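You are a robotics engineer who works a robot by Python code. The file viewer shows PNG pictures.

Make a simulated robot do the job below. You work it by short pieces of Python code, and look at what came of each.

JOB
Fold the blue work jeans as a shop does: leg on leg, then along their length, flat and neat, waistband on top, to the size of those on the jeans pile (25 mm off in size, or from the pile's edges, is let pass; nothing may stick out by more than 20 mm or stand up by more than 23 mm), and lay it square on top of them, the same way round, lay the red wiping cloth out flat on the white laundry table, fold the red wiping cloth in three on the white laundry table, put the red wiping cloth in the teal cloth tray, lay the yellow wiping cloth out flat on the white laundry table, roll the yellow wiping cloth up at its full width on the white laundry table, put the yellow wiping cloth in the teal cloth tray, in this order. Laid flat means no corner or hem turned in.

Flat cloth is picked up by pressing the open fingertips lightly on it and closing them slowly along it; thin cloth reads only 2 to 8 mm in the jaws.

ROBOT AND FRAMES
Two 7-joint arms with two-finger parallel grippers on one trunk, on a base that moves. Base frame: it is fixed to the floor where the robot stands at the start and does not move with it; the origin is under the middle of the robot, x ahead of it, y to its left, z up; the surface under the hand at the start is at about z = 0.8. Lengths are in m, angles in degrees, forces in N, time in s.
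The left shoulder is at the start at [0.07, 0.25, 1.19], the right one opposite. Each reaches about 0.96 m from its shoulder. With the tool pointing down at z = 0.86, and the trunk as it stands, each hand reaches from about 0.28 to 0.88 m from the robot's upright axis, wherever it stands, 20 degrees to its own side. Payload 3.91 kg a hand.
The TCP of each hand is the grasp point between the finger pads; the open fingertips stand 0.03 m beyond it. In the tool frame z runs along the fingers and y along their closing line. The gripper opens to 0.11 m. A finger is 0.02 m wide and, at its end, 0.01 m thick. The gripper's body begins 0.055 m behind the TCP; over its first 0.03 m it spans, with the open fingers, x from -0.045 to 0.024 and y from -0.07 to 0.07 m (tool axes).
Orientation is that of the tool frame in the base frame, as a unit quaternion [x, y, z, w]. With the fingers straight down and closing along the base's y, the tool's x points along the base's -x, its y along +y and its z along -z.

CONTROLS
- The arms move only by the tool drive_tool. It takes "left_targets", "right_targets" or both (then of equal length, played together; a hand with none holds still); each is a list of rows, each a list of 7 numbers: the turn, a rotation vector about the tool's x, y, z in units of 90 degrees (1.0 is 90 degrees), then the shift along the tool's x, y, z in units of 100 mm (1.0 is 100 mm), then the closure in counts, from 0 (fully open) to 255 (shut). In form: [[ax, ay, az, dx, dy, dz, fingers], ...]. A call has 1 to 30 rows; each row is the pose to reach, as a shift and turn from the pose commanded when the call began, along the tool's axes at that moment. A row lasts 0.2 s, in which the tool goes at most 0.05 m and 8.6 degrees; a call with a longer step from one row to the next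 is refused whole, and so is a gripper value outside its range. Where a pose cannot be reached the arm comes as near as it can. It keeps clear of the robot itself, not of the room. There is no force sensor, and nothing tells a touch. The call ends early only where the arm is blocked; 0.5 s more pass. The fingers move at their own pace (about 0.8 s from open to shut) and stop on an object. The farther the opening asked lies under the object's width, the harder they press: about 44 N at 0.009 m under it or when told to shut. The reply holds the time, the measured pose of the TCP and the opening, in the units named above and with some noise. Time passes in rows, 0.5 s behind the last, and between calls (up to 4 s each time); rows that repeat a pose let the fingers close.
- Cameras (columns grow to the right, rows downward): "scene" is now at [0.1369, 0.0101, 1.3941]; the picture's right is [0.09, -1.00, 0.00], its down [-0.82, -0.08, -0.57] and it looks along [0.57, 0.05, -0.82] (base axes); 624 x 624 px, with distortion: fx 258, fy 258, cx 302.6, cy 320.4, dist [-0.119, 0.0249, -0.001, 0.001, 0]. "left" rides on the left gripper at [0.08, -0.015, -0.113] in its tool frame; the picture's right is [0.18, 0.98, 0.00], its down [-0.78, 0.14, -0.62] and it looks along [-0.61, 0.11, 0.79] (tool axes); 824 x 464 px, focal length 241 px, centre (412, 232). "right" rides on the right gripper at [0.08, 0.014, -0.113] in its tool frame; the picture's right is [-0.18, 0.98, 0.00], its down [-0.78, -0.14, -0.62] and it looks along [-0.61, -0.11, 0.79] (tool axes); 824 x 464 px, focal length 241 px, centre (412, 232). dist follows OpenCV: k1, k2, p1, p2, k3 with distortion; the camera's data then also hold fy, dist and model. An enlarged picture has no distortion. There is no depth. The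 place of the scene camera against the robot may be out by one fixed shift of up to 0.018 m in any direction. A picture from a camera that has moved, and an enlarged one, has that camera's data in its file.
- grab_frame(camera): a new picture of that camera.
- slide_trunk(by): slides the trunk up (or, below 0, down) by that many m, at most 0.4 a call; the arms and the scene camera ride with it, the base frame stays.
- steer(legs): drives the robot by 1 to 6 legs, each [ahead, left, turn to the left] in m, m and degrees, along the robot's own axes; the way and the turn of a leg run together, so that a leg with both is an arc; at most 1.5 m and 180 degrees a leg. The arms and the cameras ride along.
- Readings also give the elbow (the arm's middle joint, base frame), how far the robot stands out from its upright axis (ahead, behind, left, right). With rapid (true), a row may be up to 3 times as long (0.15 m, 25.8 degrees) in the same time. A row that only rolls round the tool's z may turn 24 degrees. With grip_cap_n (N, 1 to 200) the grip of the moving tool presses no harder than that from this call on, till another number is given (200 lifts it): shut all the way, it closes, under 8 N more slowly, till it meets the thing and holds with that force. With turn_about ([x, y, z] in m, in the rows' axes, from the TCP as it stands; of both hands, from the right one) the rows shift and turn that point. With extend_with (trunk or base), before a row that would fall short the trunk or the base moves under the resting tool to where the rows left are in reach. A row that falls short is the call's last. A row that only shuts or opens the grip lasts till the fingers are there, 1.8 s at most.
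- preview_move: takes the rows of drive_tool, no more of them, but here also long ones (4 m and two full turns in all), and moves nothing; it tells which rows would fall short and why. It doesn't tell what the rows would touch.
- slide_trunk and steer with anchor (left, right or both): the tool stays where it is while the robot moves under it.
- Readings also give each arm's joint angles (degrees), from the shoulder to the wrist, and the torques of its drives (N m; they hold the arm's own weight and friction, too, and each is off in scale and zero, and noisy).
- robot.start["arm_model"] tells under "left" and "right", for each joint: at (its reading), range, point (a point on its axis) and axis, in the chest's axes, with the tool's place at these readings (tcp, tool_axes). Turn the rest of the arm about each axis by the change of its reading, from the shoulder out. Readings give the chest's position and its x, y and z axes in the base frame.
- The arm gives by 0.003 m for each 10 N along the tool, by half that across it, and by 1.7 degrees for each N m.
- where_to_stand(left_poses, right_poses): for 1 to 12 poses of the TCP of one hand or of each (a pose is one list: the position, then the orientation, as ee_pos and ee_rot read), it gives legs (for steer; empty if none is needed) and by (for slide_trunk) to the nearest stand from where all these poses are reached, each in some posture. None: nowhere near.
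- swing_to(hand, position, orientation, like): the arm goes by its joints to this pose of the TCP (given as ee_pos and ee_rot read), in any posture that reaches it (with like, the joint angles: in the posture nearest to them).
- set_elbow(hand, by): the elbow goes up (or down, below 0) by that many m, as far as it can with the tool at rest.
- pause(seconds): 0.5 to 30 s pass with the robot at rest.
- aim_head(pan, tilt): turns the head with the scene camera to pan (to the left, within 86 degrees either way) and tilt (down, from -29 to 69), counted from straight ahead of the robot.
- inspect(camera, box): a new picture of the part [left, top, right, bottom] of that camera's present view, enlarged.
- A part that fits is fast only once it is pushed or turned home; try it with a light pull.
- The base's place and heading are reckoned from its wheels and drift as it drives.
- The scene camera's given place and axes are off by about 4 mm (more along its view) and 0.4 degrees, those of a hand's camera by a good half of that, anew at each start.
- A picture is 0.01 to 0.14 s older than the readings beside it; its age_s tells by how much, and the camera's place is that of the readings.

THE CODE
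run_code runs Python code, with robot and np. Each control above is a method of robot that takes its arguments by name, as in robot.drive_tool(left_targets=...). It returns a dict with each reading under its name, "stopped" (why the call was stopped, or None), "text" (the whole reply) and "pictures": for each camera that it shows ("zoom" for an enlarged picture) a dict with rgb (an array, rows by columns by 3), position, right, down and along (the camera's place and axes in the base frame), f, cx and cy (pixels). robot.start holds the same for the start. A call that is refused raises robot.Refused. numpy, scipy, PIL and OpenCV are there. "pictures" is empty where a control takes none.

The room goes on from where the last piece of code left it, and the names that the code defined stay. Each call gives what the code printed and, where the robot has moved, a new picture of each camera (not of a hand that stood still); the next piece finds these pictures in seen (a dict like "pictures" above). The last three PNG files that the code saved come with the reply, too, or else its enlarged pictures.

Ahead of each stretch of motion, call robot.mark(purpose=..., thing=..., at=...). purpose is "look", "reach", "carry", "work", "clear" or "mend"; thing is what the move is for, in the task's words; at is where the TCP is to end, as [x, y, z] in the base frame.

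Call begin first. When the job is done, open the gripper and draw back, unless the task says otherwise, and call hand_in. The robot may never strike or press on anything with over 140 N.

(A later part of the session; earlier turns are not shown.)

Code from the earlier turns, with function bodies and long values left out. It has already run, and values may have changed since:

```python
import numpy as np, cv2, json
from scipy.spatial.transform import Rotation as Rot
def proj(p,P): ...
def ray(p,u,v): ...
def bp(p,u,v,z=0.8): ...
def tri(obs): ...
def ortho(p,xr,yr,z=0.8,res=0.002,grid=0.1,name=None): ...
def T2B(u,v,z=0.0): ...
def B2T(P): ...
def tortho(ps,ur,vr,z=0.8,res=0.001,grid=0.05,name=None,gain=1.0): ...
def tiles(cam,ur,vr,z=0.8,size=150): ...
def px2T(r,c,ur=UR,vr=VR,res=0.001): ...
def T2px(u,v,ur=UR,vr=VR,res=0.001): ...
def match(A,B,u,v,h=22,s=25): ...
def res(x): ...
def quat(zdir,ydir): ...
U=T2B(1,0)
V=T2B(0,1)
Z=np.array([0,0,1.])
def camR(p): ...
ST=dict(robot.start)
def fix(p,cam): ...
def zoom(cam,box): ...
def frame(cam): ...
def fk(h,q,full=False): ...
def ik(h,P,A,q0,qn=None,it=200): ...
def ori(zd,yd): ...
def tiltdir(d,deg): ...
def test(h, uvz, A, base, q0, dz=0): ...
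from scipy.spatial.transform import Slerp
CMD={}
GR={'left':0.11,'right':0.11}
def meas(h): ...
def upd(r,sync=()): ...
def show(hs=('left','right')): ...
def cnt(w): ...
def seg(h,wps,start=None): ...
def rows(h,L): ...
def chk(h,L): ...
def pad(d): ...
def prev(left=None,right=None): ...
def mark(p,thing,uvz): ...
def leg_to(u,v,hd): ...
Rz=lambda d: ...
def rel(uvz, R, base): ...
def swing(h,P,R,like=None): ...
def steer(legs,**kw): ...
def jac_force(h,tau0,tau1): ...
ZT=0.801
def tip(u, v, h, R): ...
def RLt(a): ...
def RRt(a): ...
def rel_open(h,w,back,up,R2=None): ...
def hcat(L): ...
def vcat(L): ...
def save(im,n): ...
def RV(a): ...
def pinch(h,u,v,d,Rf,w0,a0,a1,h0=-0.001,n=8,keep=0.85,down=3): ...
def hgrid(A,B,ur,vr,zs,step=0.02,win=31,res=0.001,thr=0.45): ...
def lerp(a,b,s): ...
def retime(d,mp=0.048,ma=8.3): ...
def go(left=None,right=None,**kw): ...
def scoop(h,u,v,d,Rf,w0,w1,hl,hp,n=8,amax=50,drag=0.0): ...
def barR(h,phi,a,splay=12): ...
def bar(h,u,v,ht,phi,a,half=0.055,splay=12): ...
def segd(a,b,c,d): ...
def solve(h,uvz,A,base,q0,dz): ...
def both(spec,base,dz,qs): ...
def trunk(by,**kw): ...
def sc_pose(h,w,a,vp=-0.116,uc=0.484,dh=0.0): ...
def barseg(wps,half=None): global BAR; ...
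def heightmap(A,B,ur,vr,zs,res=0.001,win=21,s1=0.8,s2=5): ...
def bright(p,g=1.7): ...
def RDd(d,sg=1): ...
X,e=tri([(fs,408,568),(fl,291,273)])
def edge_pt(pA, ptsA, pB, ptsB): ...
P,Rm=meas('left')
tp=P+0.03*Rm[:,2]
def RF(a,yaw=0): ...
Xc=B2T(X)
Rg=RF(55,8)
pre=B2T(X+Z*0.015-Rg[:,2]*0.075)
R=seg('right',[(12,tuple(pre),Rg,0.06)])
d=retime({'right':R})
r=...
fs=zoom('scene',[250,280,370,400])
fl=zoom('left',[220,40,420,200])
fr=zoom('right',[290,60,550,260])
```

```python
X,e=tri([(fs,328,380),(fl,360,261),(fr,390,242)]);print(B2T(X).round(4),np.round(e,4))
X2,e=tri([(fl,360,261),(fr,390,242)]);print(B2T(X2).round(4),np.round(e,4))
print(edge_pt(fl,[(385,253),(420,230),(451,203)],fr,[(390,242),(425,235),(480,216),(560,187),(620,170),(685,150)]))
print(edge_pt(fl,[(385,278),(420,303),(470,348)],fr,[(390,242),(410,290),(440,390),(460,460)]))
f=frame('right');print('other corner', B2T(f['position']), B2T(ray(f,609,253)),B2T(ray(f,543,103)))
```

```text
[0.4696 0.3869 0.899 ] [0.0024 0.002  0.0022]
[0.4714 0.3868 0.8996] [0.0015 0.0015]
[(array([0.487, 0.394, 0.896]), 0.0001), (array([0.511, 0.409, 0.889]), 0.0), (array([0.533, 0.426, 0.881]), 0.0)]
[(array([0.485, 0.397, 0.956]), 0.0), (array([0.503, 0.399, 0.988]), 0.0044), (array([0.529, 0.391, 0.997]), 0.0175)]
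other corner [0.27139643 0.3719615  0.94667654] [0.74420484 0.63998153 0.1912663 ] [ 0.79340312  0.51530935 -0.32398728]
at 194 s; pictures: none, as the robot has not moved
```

```python
Rg=RF(57,22);e1=T2B(0.24,0.17,0.955);tp=X2+0.018*e1+0.026*Rg[:,2];g=tp-0.03*Rg[:,2]
mark('reach','red wiping cloth',tuple(B2T(g)))
R=seg('right',[(2,tuple(B2T(g-0.04*Rg[:,2])),Rg,0.05),(3,tuple(B2T(g)),Rg,0.04),(3,None,None,0.0),(1,None,None,None)])
r=go(right=R)
fs=zoom('scene',[250,280,370,400]);fr=zoom('right',[290,60,550,260]);fl=zoom('left',[220,40,420,200])
```

```text
t 197.4 stopped None base [0.0452, 0.3703, -6.3] chest z 1.3341
right uvz [0.4732 0.3893 0.9183] err mm [ 0.6  0.7 -0.7] rot err 0.2 w 0.0018 q [56.1, 25.7, -108.5, 114.6, -12.3, -73.4, 95.9] tau [17.92, -0.11, 6.89, 3.87, -1.07, -0.35, -0.12]
at 198 s; pictures: scene, right, 583_zoom.png, 584_zoom.png, 585_zoom.png
```

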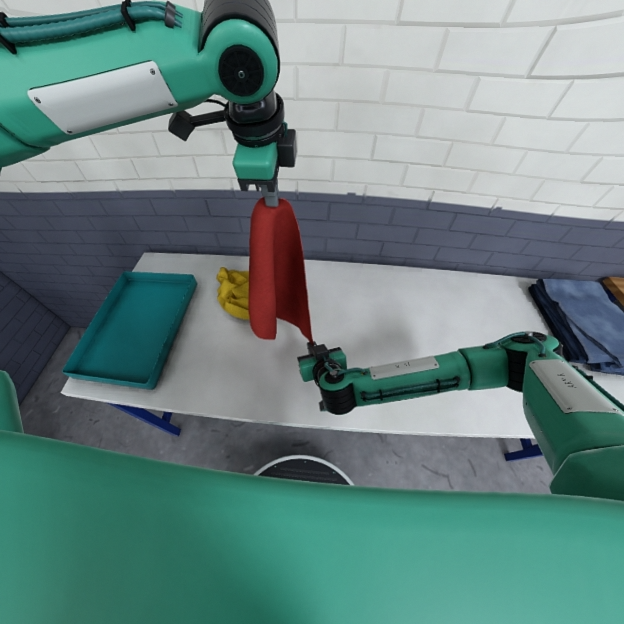

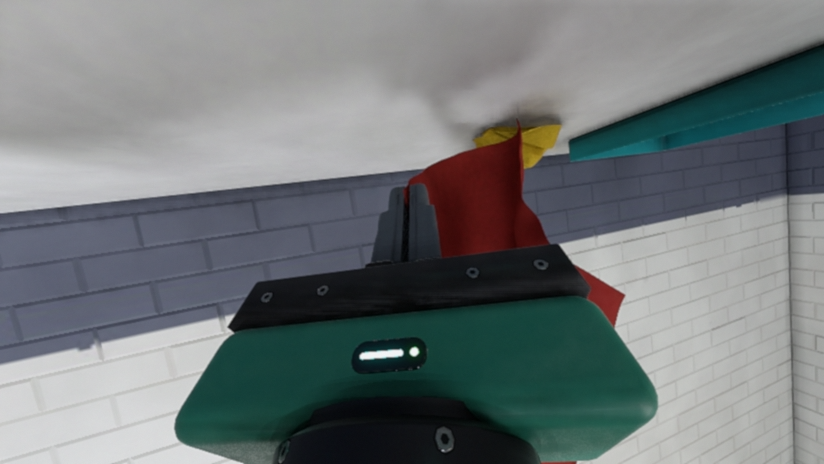

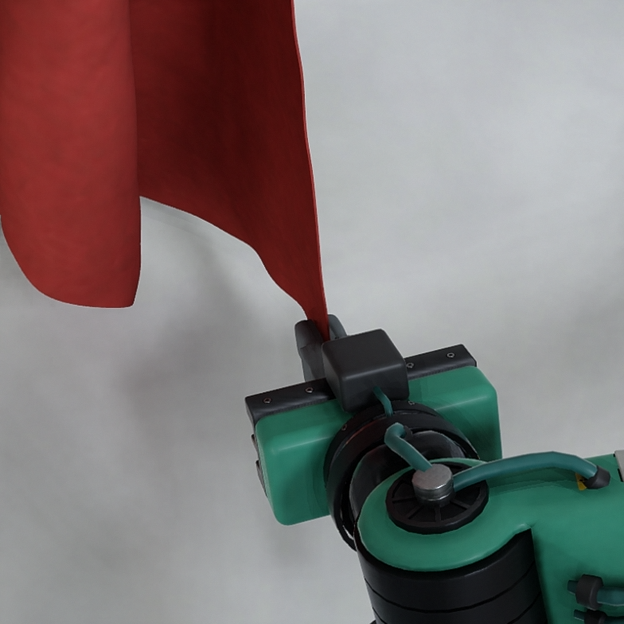

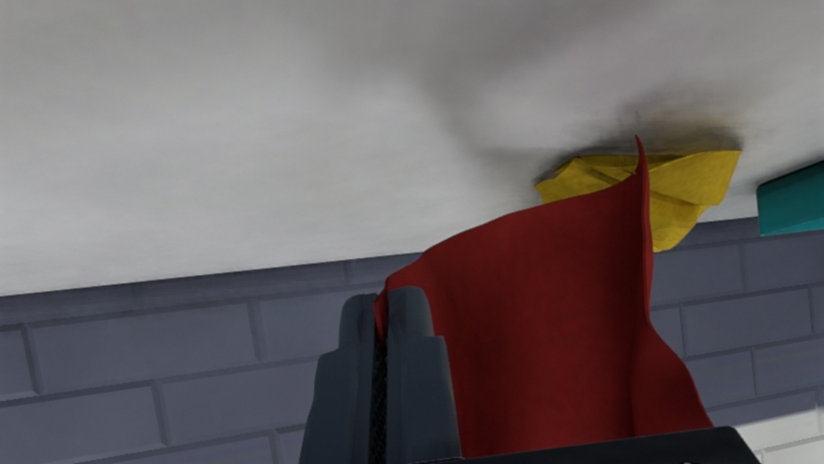

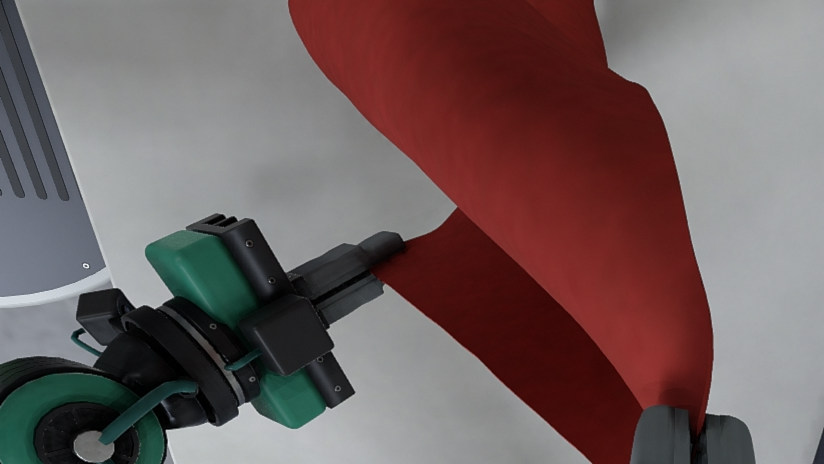

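```python
def tipof(h):
    P,R=CMD[h];return B2T(P+0.03*R[:,2])
def two(tl1,tr1,RL1,RR1,n,dmax=None):
    """both tips go to tl1,tr1 (u,v,h), their joining line turning without stretching"""
    a,b=tipof('left'),tipof('right');a1=np.array(tl1)+[0,0,ZT];b1=np.array(tr1)+[0,0,ZT]
    out={'left':[],'right':[]};SL=Slerp([0,1],Rot.from_matrix([CMD['left'][1],RL1]));SR=Slerp([0,1],Rot.from_matrix([CMD['right'][1],RR1]))
    l0,l1=np.linalg.norm(a-b),np.linalg.norm(a1-b1)
    for t in np.linspace(0,1,n+1)[1:]:
        s=0.5*t+0.5*t*t*(3-2*t);c=(a+b)/2*(1-s)+(a1+b1)/2*s;dv=(a-b)/l0*(1-s)+(a1-b1)/l1*s;dv*=(l0+(l1-l0)*s-0.03*np.sin(np.pi*s))/np.linalg.norm(dv)
        for h,p,S in(('left',c+dv/2,SL),('right',c-dv/2,SR)):
            R=S(s).as_matrix();out[h].append((T2B(*p)-0.03*R[:,2],R,GR[h]))
    return out
print(np.linalg.norm(tipof('left')-tipof('right')))
d=two((0.70,0.465,0.37),(0.70,0.07,0.37),barR('left',0,25,28),barR('right',0,25,0),15)
d=retime(d);r=prev(**d)
mark('work','red wiping cloth',(0.69,0.07,1.20))
if 'every row' in r['text']: r=go(**d)
```

```text
0.40908490582585133
{'left': (np.float64(0.0198), np.float64(2.4)), 'right': (np.float64(0.0433), np.float64(6.6))} 15
every row is in reach
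t 201.7 stopped None base [0.0452, 0.3703, -6.3] chest z 1.3388
left uvz [0.6902 0.4797 1.1941] err mm [ 1.4  0.6 -0.9] rot err 0.2 w 0.0022 q [86.1, 36.8, -83.0, 93.2, 84.4, -57.8, -40.9] tau [26.01, 1.89, 10.62, 0.81, -0.23, 0.66, -0.04]
right uvz [0.6887 0.0702 1.1966] err mm [ 1.3  0.2 -1.6] rot err 0.3 w 0.0019 q [116.6, 49.5, -122.3, 97.7, 85.9, -59.5, -39.5] tau [22.03, -3.85, 9.82, -3.66, -0.59, -0.06, -0.09]
at 202 s; pictures: scene, right, left
```

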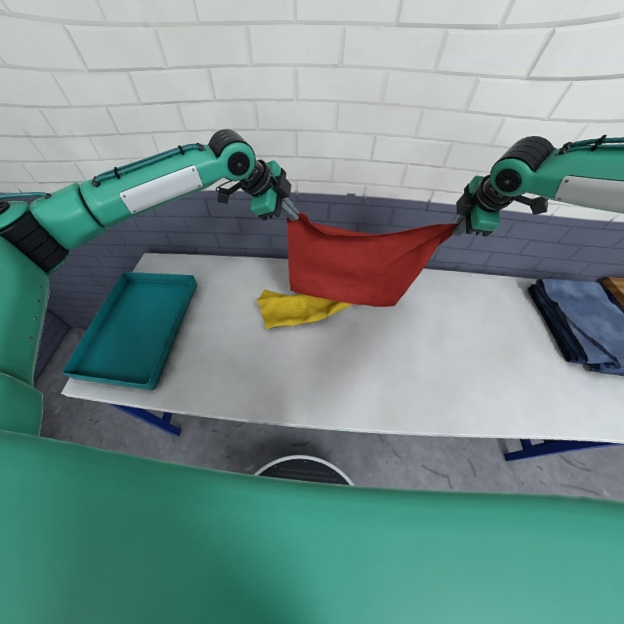

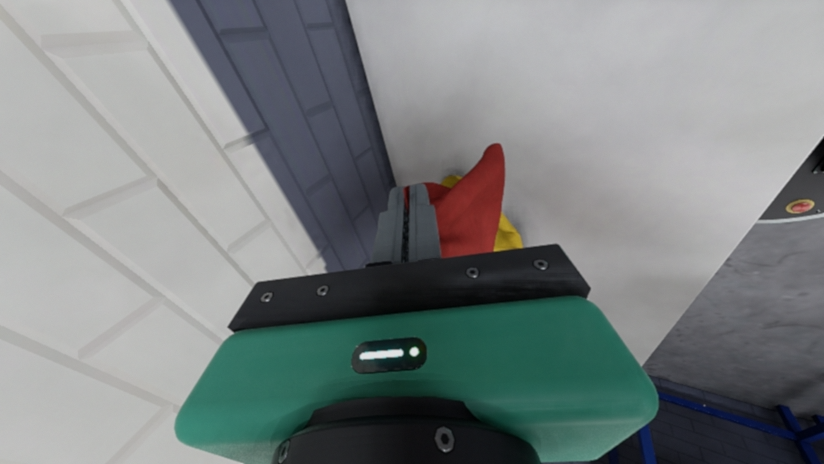

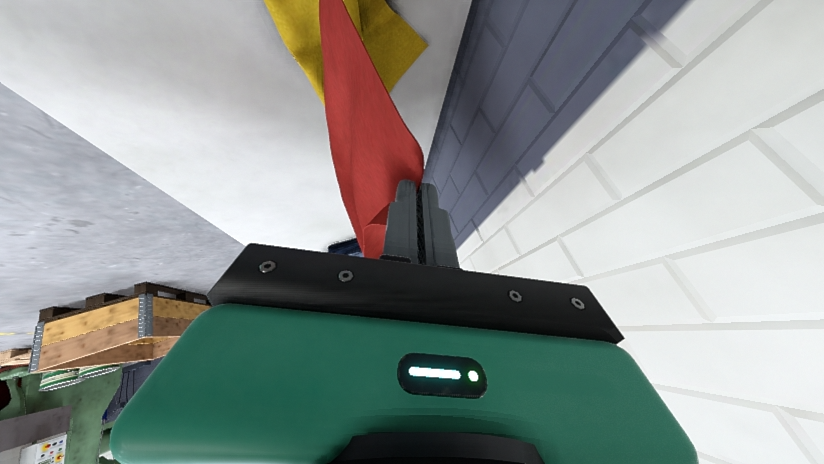

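```python
fs=zoom('scene',[240,190,470,370]);fr=zoom('right',[380,120,580,270]);fl=zoom('left',[230,0,520,200])
save(bright(fs,1.3),'o1.png');save(bright(fl,1.1),'o2.png');save(bright(fr,1.3),'o3.png')
```

```text
at 203 s; pictures: o1.png, o2.png, o3.png
```

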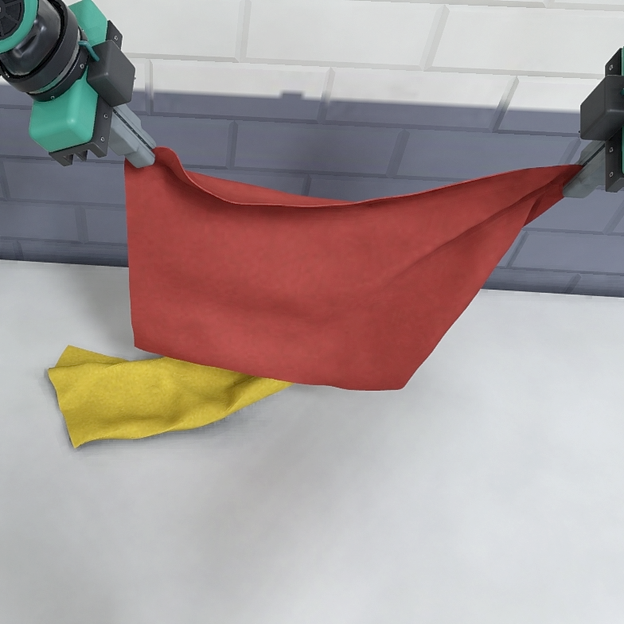

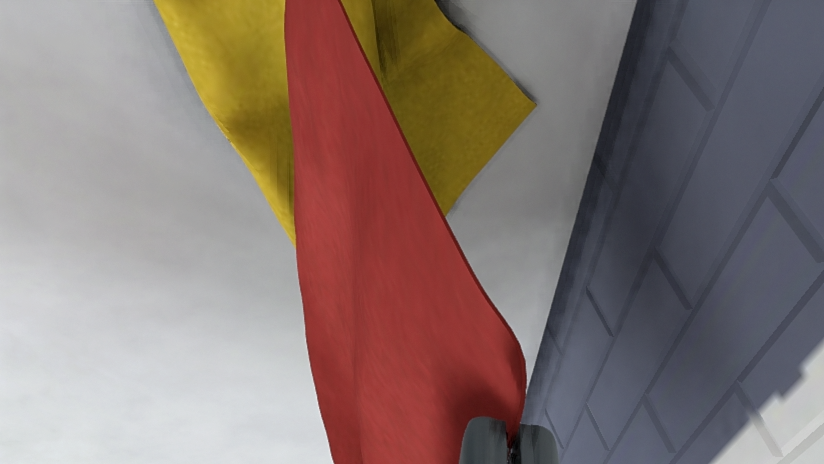

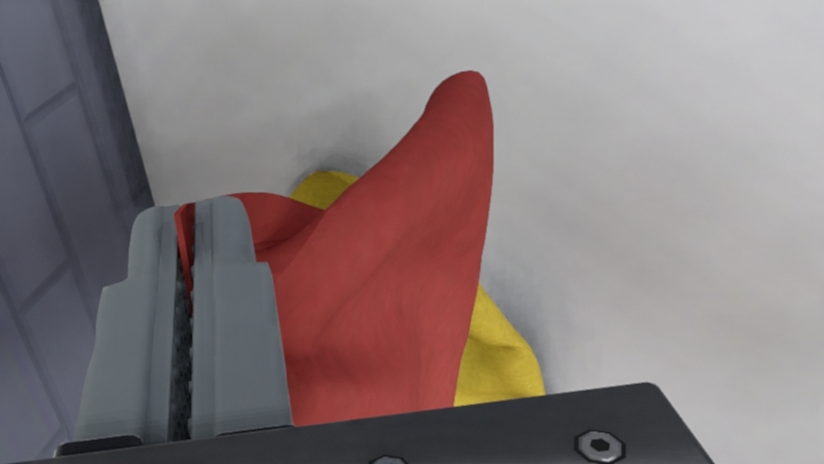

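```python
d=two((0.70,0.33,0.43),(0.70,-0.073,0.43),barR('left',0,25,28),barR('right',0,25,-5),7)
r=prev(**d)
mark('carry','red wiping cloth',(0.69,-0.07,1.26))
if 'every row' in r['text']: r=go(**d)
fs=zoom('scene',[260,170,530,370]);fr=zoom('right',[380,120,580,270]);fl=zoom('left',[230,0,520,200])
save(bright(fs,1.3),'o1.png');save(bright(fl,1.1),'o2.png');save(bright(fr,1.3),'o3.png')
```

```text
{'left': (np.float64(0.0288), np.float64(0.0)), 'right': (np.float64(0.0296), np.float64(0.9))} 7
every row is in reach
t 204.7 stopped None base [0.0452, 0.3703, -6.3] chest z 1.3353
left uvz [0.6907 0.3437 1.2542] err mm [ 1.9 -0.4 -0.8] rot err 0.1 w 0.0022 q [92.7, 20.3, -83.0, 85.6, 83.0, -62.0, -30.3] tau [27.03, 0.79, 10.69, 0.13, -0.42, 0.77, -0.02]
right uvz [ 0.6878 -0.0701  1.258 ] err mm [ 0.4  0.2 -0.1] rot err 0.4 w 0.0019 q [124.8, 58.9, -124.7, 90.7, 89.5, -66.4, -57.2] tau [18.96, -8.92, 9.26, -4.22, -0.65, 0.12, -0.19]
at 206 s; pictures: scene, right, left, o1.png, o2.png, o3.png
```

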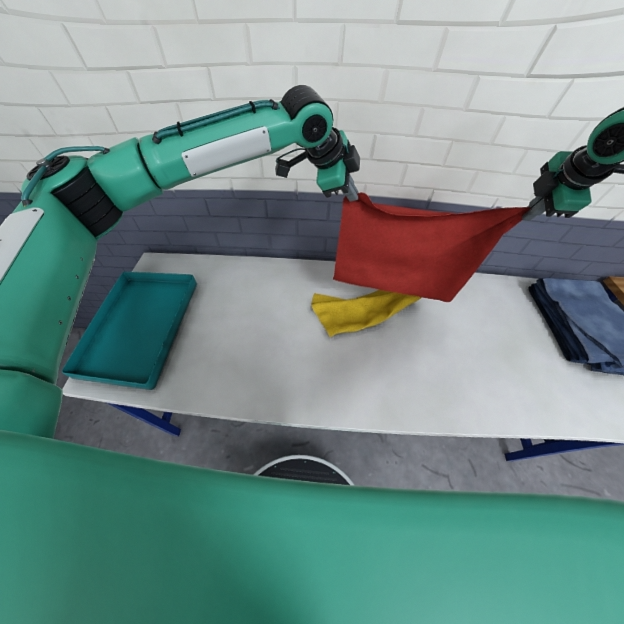

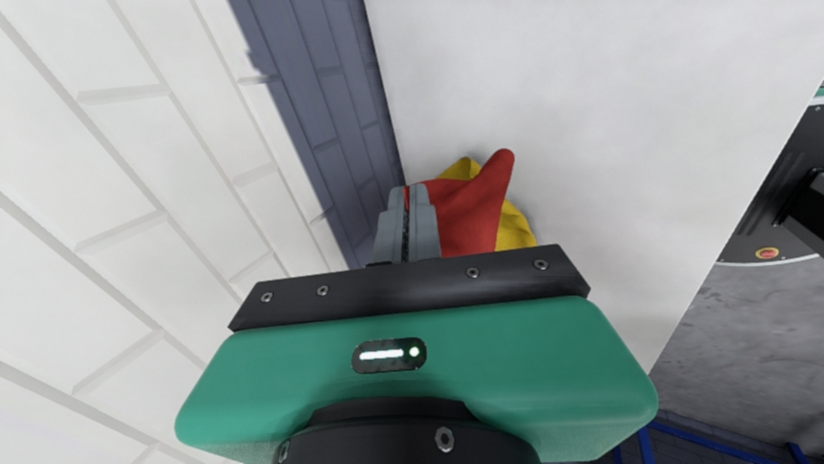

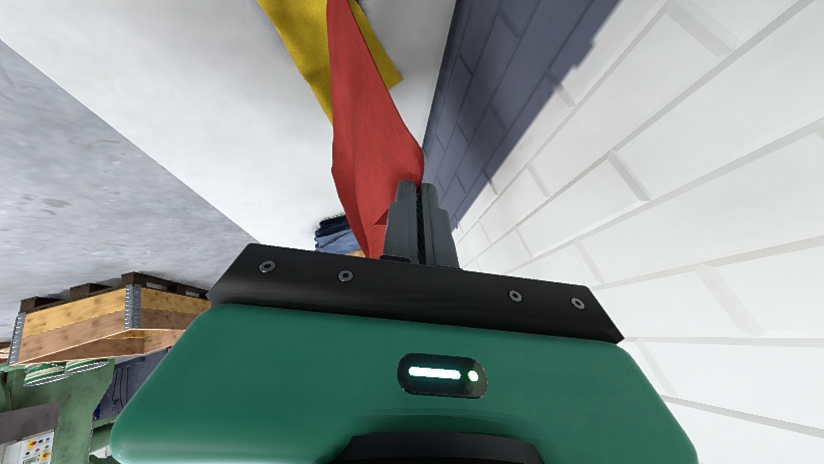

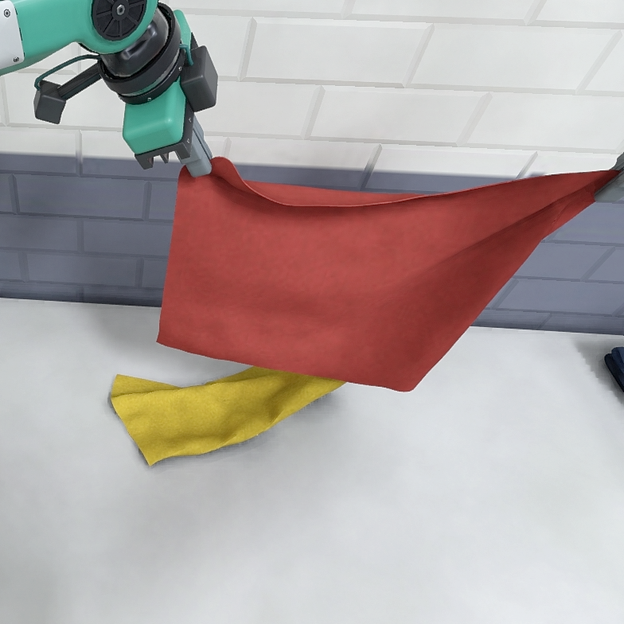

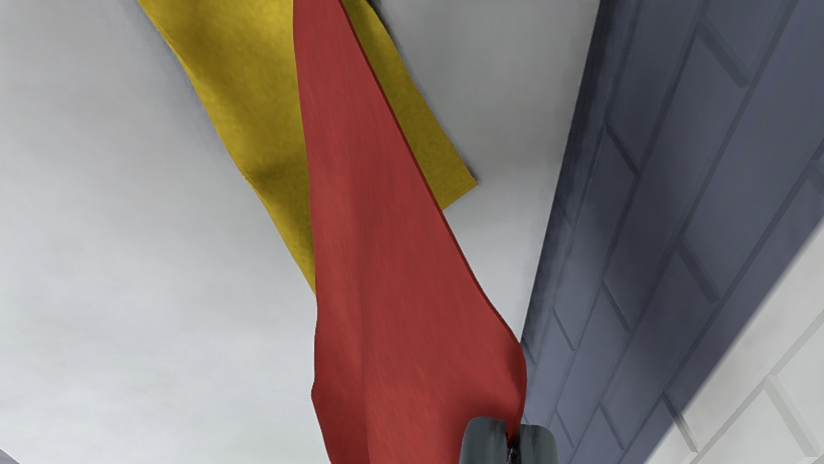

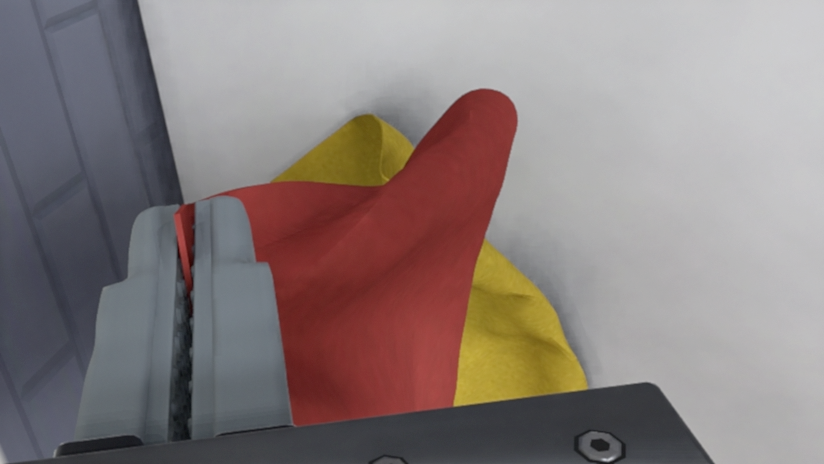

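```python
f=frame('scene')
tortho(f,(0.2,1.05),(-0.8,1.25),z=0.801,res=0.0015,grid=0.1,name='o1.png')
def tb(h,u,v,ht,phi,a,sp):
    R=barR(h,phi,a,sp);return tip(u,v,ht,R),R
for base,dz in(((0.07,-0.08,0),0.15),((0.07,-0.12,15),0.15),((0.07,-0.12,15),0.05)):
    print(base,dz);qs={h:np.array(ST[h+'_joint angles']) for h in CMD}
    for spec in(((0.70,0.33,0.43,0,25,28),(0.70,-0.073,0.43,0,25,-5)),((0.43,0.08,0.33,90,20,25),(0.83,0.08,0.33,90,20,-12)),((0.43,-0.1,0.14,90,35,25),(0.83,-0.1,0.14,90,35,-12)),((0.43,-0.21,0.015,90,48,25),(0.83,-0.21,0.015,90,48,-12))):
        o=[]
        for h,s in zip(('left','right'),spec):
            q,e,pts=solve(h,*tb(h,*s),base,qs[h],dz);qs[h]=q;o.append('%s e%.3f'%(np.round(q).astype(int),e))
        print(*o)
```

```text
(0.07, -0.08, 0) 0.15
[ 74  71 -59  94 105 -74 -76] e0.000 [105  14 -95  94  79 -88  -9] e0.000
[ 106   27 -108  144   75 -101  115] e0.029 [  84   -8  -75   43   78  -73 -129] e0.000
[  78  -11 -120  107   67 -110  117] e0.000 [  59   16  -64   58   80  -57 -148] e0.000
[  48  -23 -118   61   42 -115   90] e0.036 [  47   13  -38   32   89  -61 -172] e0.086
(0.07, -0.12, 15) 0.15
[ 78  47 -60  77 100 -80 -83] e0.000 [107  28 -97 103  80 -92   0] e0.000
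[ 102   23 -105  141   69  -99   98] e0.000 [  83   13  -78   61   78  -73 -115] e0.000
[  75  -15 -118  105   56 -112  104] e0.000 [  55   36  -65   75   79  -52 -134] e0.000
[  19  -23  -91   61  -23 -115   53] e0.019 [  32   31  -31   57   89  -55 -172] e0.014
(0.07, -0.12, 15) 0.05
[ 88  44 -60  72 103 -88 -81] e0.000 [115  27 -95  98  88 -97  -6] e0.000
[118  26 -98 140  87 -96  92] e0.000 [  91   12  -76   59   82  -80 -116] e0.000
[  97  -20 -115  113   77 -103  110] e0.000 [  63   39  -65   82   81  -59 -127] e0.000
[  63  -23 -122   78   55 -115   93] e0.109 [  35   40  -36   72   90  -56 -160] e0.000
at 206 s; pictures: o1.png
```

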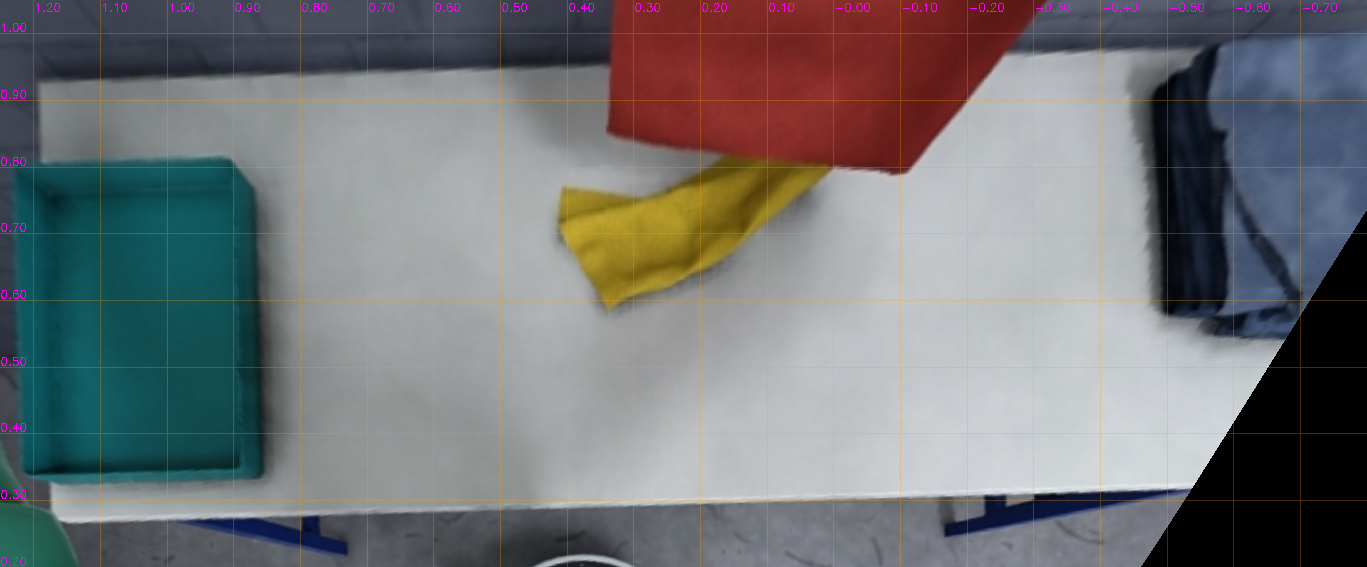

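```python
TH=np.radians(-5.95);U=T2B(1,0);V=T2B(0,1);RD=ori(-Z,V)
print(tipof('left'),tipof('right'))
mark('carry','red wiping cloth',(0.76,0.76,1.2))
steer([[0,0.19,0]])
d=two((0.78,0.765,0.38),(0.78,0.36,0.38),barR('left',0,25,28),barR('right',0,25,-8),10)
r=prev(**d)
if 'every row' in r['text']: r=go(**d)
fs=zoom('scene',[150,170,450,370])
```

```text
[0.70921176 0.3097074  1.231     ] [ 0.6976078 -0.0931255  1.231    ]
t 207.5 stopped None base [0.0637, 0.5597, -6.3] chest z 1.3351
left uvz [0.6992 0.5075 1.254 ] err mm [0. 0. 0.] rot err 0.0 w 0.0022 q [92.8, 20.2, -83.1, 85.6, 83.0, -62.0, -30.2] tau [27.89, 2.88, 10.58, 0.16, -0.43, 0.64, 0.0]
right uvz [0.6869 0.0931 1.2557] err mm [0. 0. 0.] rot err 0.0 w 0.0019 q [124.6, 59.0, -124.5, 90.4, 89.9, -66.3, -57.9] tau [19.71, -9.5, 10.19, -4.18, -0.47, 0.15, -0.21]
{'left': (np.float64(0.0365), np.float64(0.2)), 'right': (np.float64(0.0367), np.float64(0.4))} 10
every row is in reach
t 211.1 stopped None base [0.0638, 0.5598, -6.2] chest z 1.3352
left uvz [0.7706 0.7822 1.2048] err mm [ 1.8  3.1 -0.2] rot err 0.3 w 0.0022 q [84.8, 43.0, -78.1, 79.3, 95.2, -61.6, -62.5] tau [25.66, 2.28, 10.32, 1.25, -0.2, 0.89, 0.04]
right uvz [0.7681 0.3687 1.2085] err mm [0.7 4.5 0.6] rot err 0.3 w 0.0019 q [113.1, 25.4, -121.0, 80.0, 88.6, -64.8, -33.6] tau [27.05, -0.22, 8.0, -5.19, -0.68, -0.19, -0.28]
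at 211 s; pictures: scene, right, left, 603_zoom.png
```

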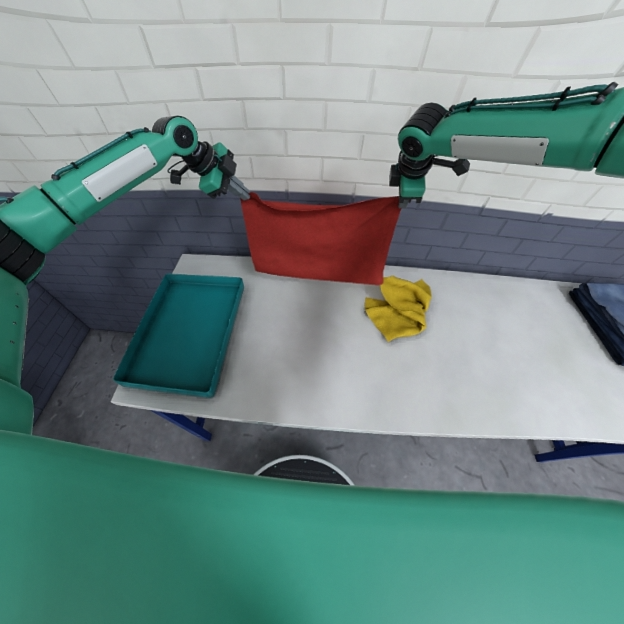

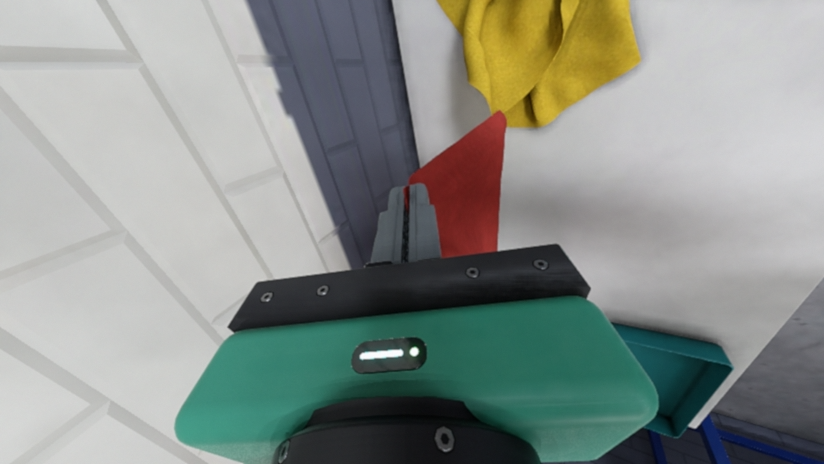

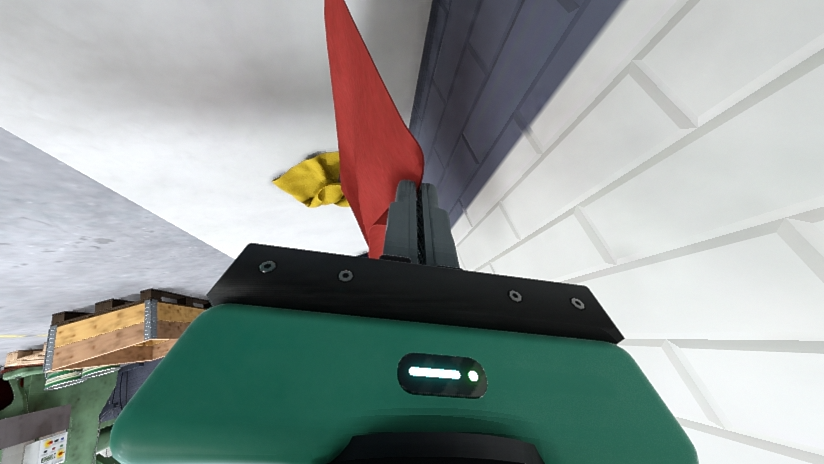

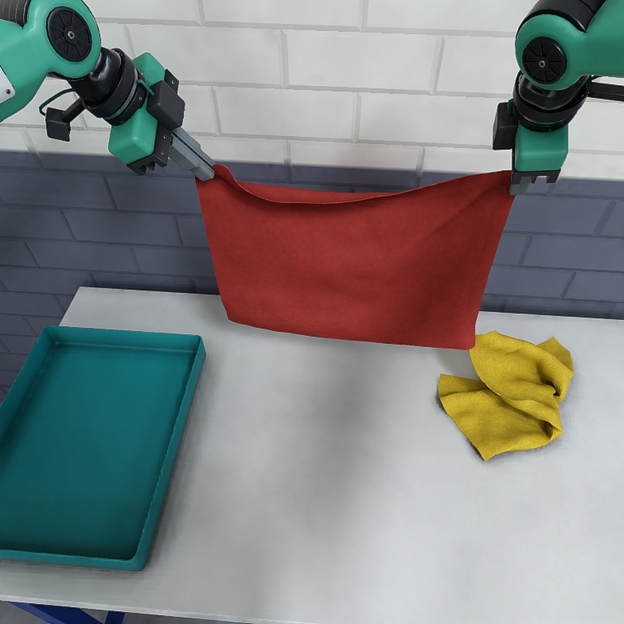

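```python
save(bright(zoom('right',[435,70,575,150]),1.3),'o1.png');save(bright(zoom('scene',[355,255,435,335]),1.3),'o2.png')
```

```text
at 212 s; pictures: o1.png, o2.png
```

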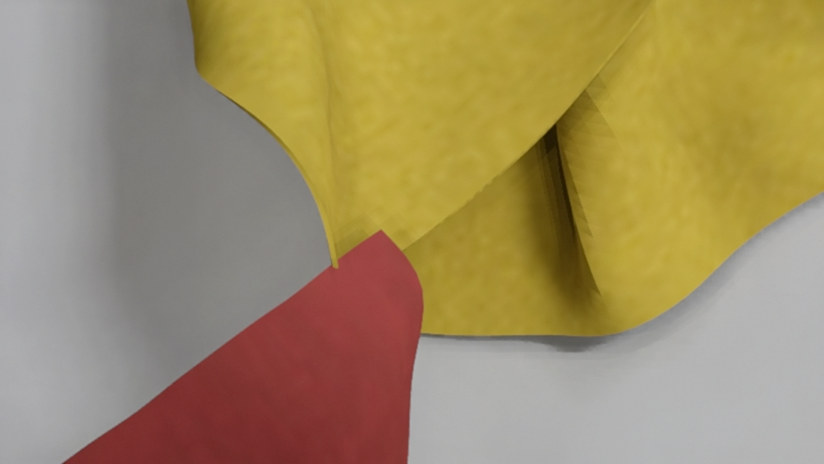

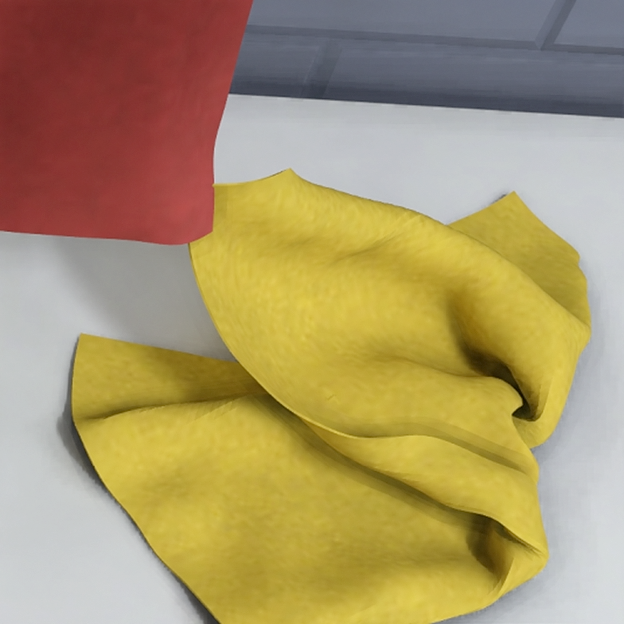

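```python
def lay(pts,vl,vr,spl,spr):
    d={}
    for h,v,sp in(('left',vl,spl),('right',vr,spr)):
        w=[]
        for i,(n,u,ht,a) in enumerate(pts):
            R=barR(h,0,a,sp[i] if np.ndim(sp) else sp);w.append((n,tip(u,v[i] if np.ndim(v) else v,ht,R),R,None))
        d[h]=seg(h,w)
    return d
mark('work','red wiping cloth',(0.38,0.35,0.84))
d=lay([(4,0.80,0.30,25),(3,0.745,0.225,30),(3,0.64,0.145,36)],0.767,0.350,28,-10)
r=prev(**d)
if 'every row' in r['text']: r=go(**d)
fs=zoom('scene',[190,220,450,400])
```

```text
{'left': (np.float64(0.0503), np.float64(2.0)), 'right': (np.float64(0.0504), np.float64(2.0))} 10
every row is in reach
t 214.9 stopped None base [0.0637, 0.5598, -6.2] chest z 1.3367
left uvz [0.6251 0.7835 0.9667] err mm [ 0.7  2.4 -0.7] rot err 0.2 w 0.0022 q [58.9, 56.3, -85.2, 103.8, 56.4, -29.9, -41.5] tau [19.22, 8.76, 9.32, 2.84, -0.37, 0.74, -0.02]
right uvz [0.6229 0.3588 0.9691] err mm [ 0.2  3.6 -0.8] rot err 0.4 w 0.0019 q [89.8, 34.7, -123.8, 106.8, 37.4, -66.1, 8.6] tau [22.98, 0.96, 7.82, -1.23, -0.71, -0.51, -0.26]
at 215 s; pictures: scene, right, left, 609_zoom.png
```

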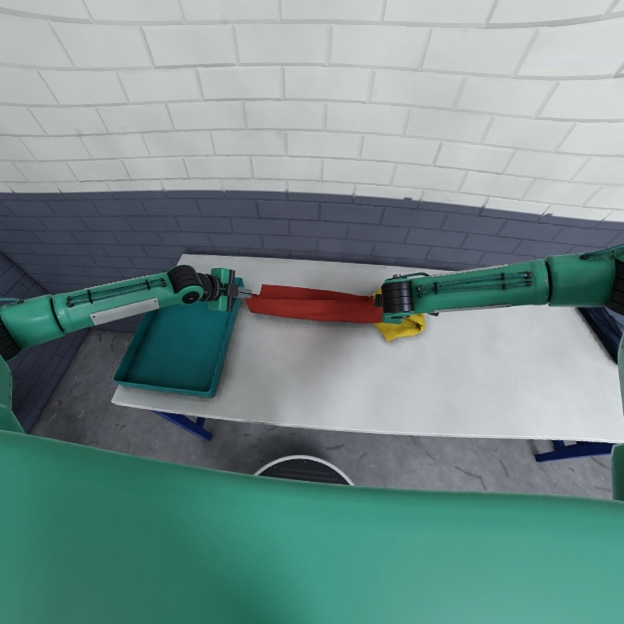

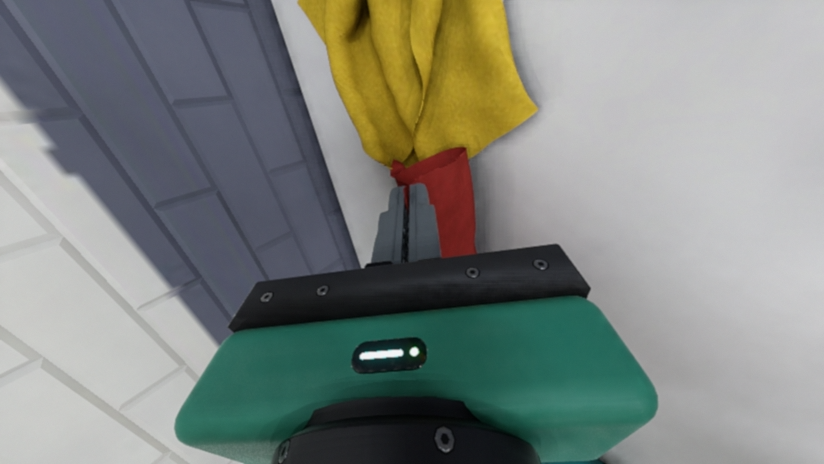

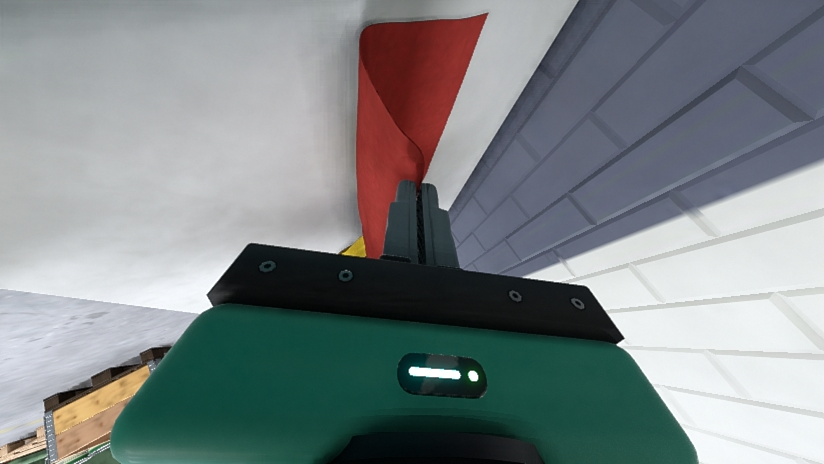

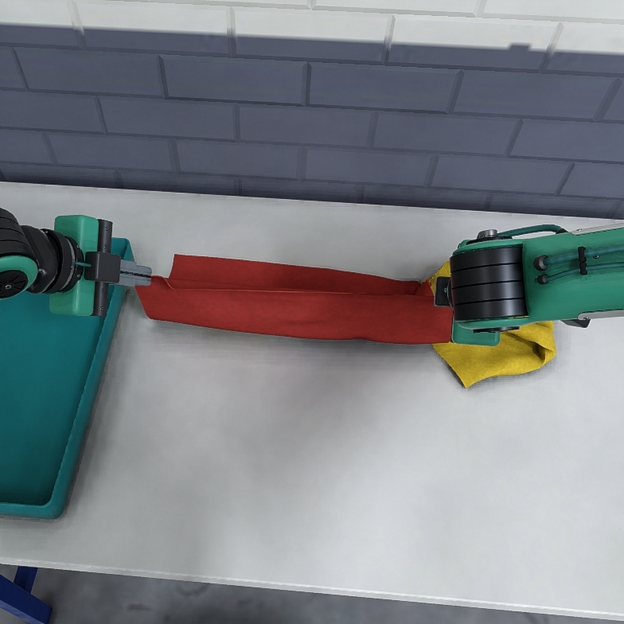

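```python
d=lay([(3,0.545,0.095,42),(3,0.455,0.045,46),(3,0.395,0.014,48)],[0.767,0.766,0.764],[0.350,0.351,0.352],[22,17,15],-10)
r=prev(**d)
if 'every row' in r['text']: r=go(**d)
TS=tiles('scene',(0.32,0.9),(0.1,0.85),size=130)
tortho(TS,(0.3,0.92),(0.1,0.88),z=0.803,res=0.0007,name='o1.png');
```

```text
{'left': (np.float64(0.0374), np.float64(2.8)), 'right': (np.float64(0.0374), np.float64(2.0))} 9
every row is in reach
t 217.9 stopped None base [0.0637, 0.5598, -6.2] chest z 1.3349
left uvz [0.3746 0.774  0.8339] err mm [ 1.1  2.2 -0.5] rot err 0.3 w 0.0022 q [7.9, 57.8, -71.9, 122.0, -29.3, -46.7, 4.9] tau [6.32, 13.82, 3.74, 7.65, -0.69, 0.2, 0.01]
right uvz [0.3737 0.3616 0.8359] err mm [0.7 4.4 1.1] rot err 0.4 w 0.0019 q [51.6, 38.7, -123.8, 121.1, -12.3, -94.7, 28.2] tau [13.07, 4.8, 4.03, 4.52, -0.93, -0.67, -0.2]
at 218 s; pictures: scene, right, left, o1.png
```

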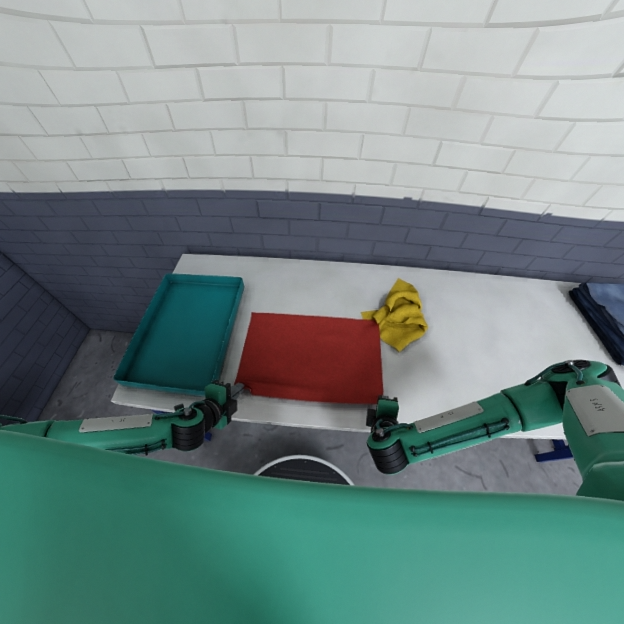

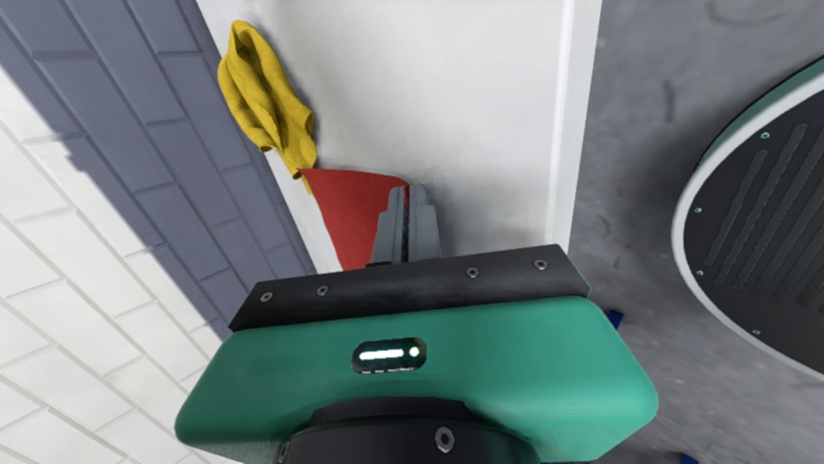

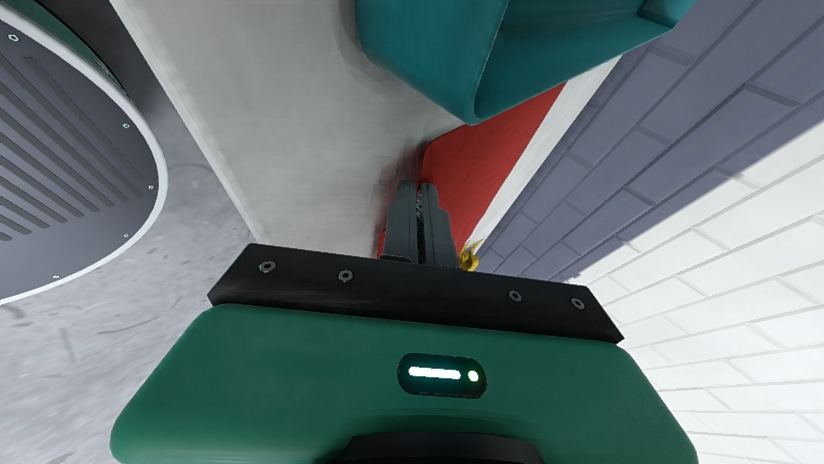

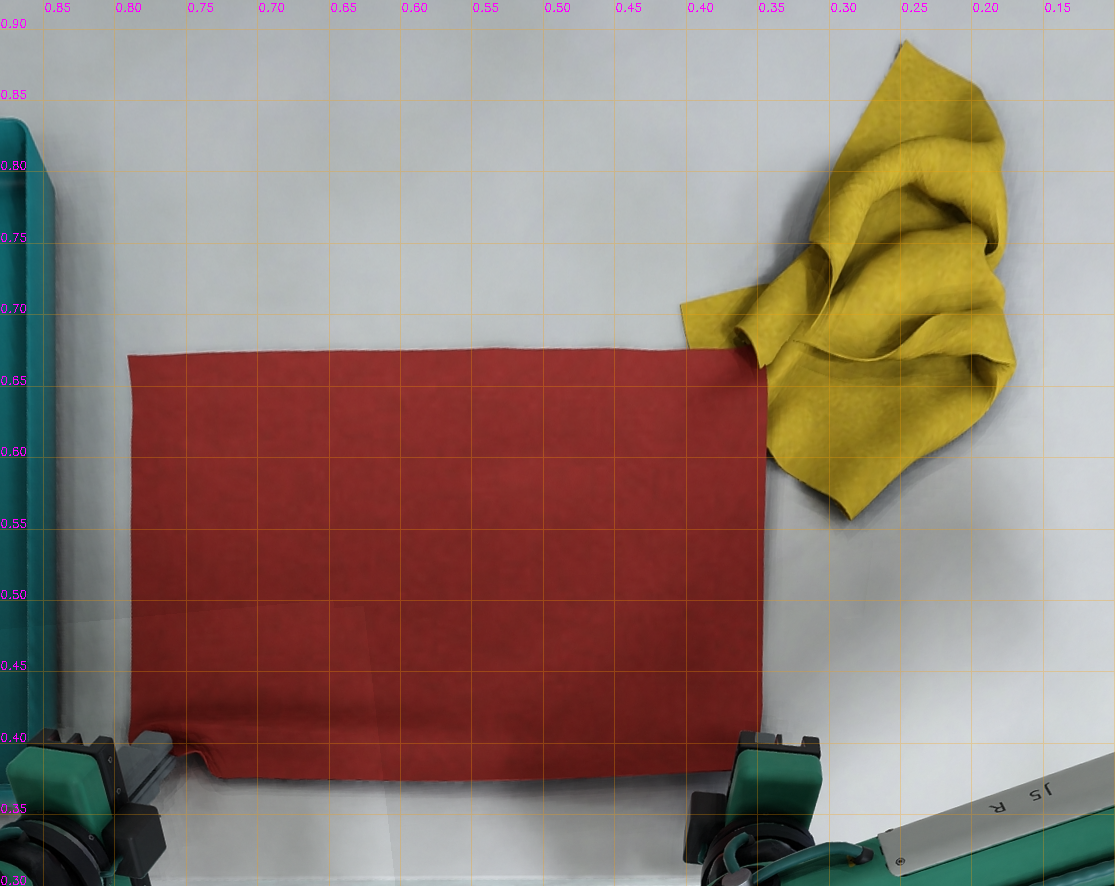

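```python
d={}
for h in('left','right'):
    P,Rm=CMD[h];y=Rm[:,1]*np.sign(Rm[2,1]);p0=B2T(P)-[0,0,0.004];p1=p0+B2T(y*0.012)
    d[h]=seg(h,[(1,tuple(p0),None,None),(2,tuple(p1),None,0.03),(3,tuple(p1+[-0.04,0,0.008]),None,None),(3,tuple(p1+[-0.035,0,0.08]),barR(h,0,35,8),None)])
d['left']+=seg('left',[(10,tip(0.61,0.50,0.12,barR('left',0,0,15)),barR('left',0,0,15),0.07)],start=d['left'][-1])
d['right']+=seg('right',[(10,tip(0.66,0.27,0.14,barR('right',0,0,5)),barR('right',0,0,5),0.05)],start=d['right'][-1])
d=retime(d);r=prev(**d)
mark('clear','red wiping cloth',(0.61,0.50,0.95))
if 'every row' in r['text']: r=go(**d)
TS=tiles('scene',(0.32,0.9),(0.1,0.85),size=130)
tortho(TS,(0.3,0.92),(0.1,0.88),z=0.803,res=0.0008,name='o1.png')
save(bright(zoom('right',[280,80,560,260]),1.3),'o2.png');save(bright(zoom('left',[340,100,620,280]),1.3),'o3.png')
```

```text
{'left': (np.float64(0.0374), np.float64(4.9)), 'right': (np.float64(0.0332), np.float64(7.4))} 19
every row is in reach
t 223.2 stopped None base [0.0638, 0.5598, -6.2] chest z 1.3353
left uvz [0.6113 0.5099 0.9496] err mm [ 1.3  2.2 -0.4] rot err 0.1 w 0.0697 q [51.1, 9.5, -61.7, 78.8, 56.1, -86.0, -33.5] tau [23.54, -2.74, 6.85, 5.85, -0.1, 0.34, 0.02]
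right uvz [0.6591 0.2709 0.9711] err mm [-0.9  3.5  0.2] rot err 0.4 w 0.0495 q [89.0, 41.5, -114.8, 81.8, 96.9, -61.6, -52.5] tau [24.63, 1.49, 8.19, -2.16, -0.14, -0.2, -0.22]
at 223 s; pictures: scene, right, left, o1.png, o2.png, o3.png
```

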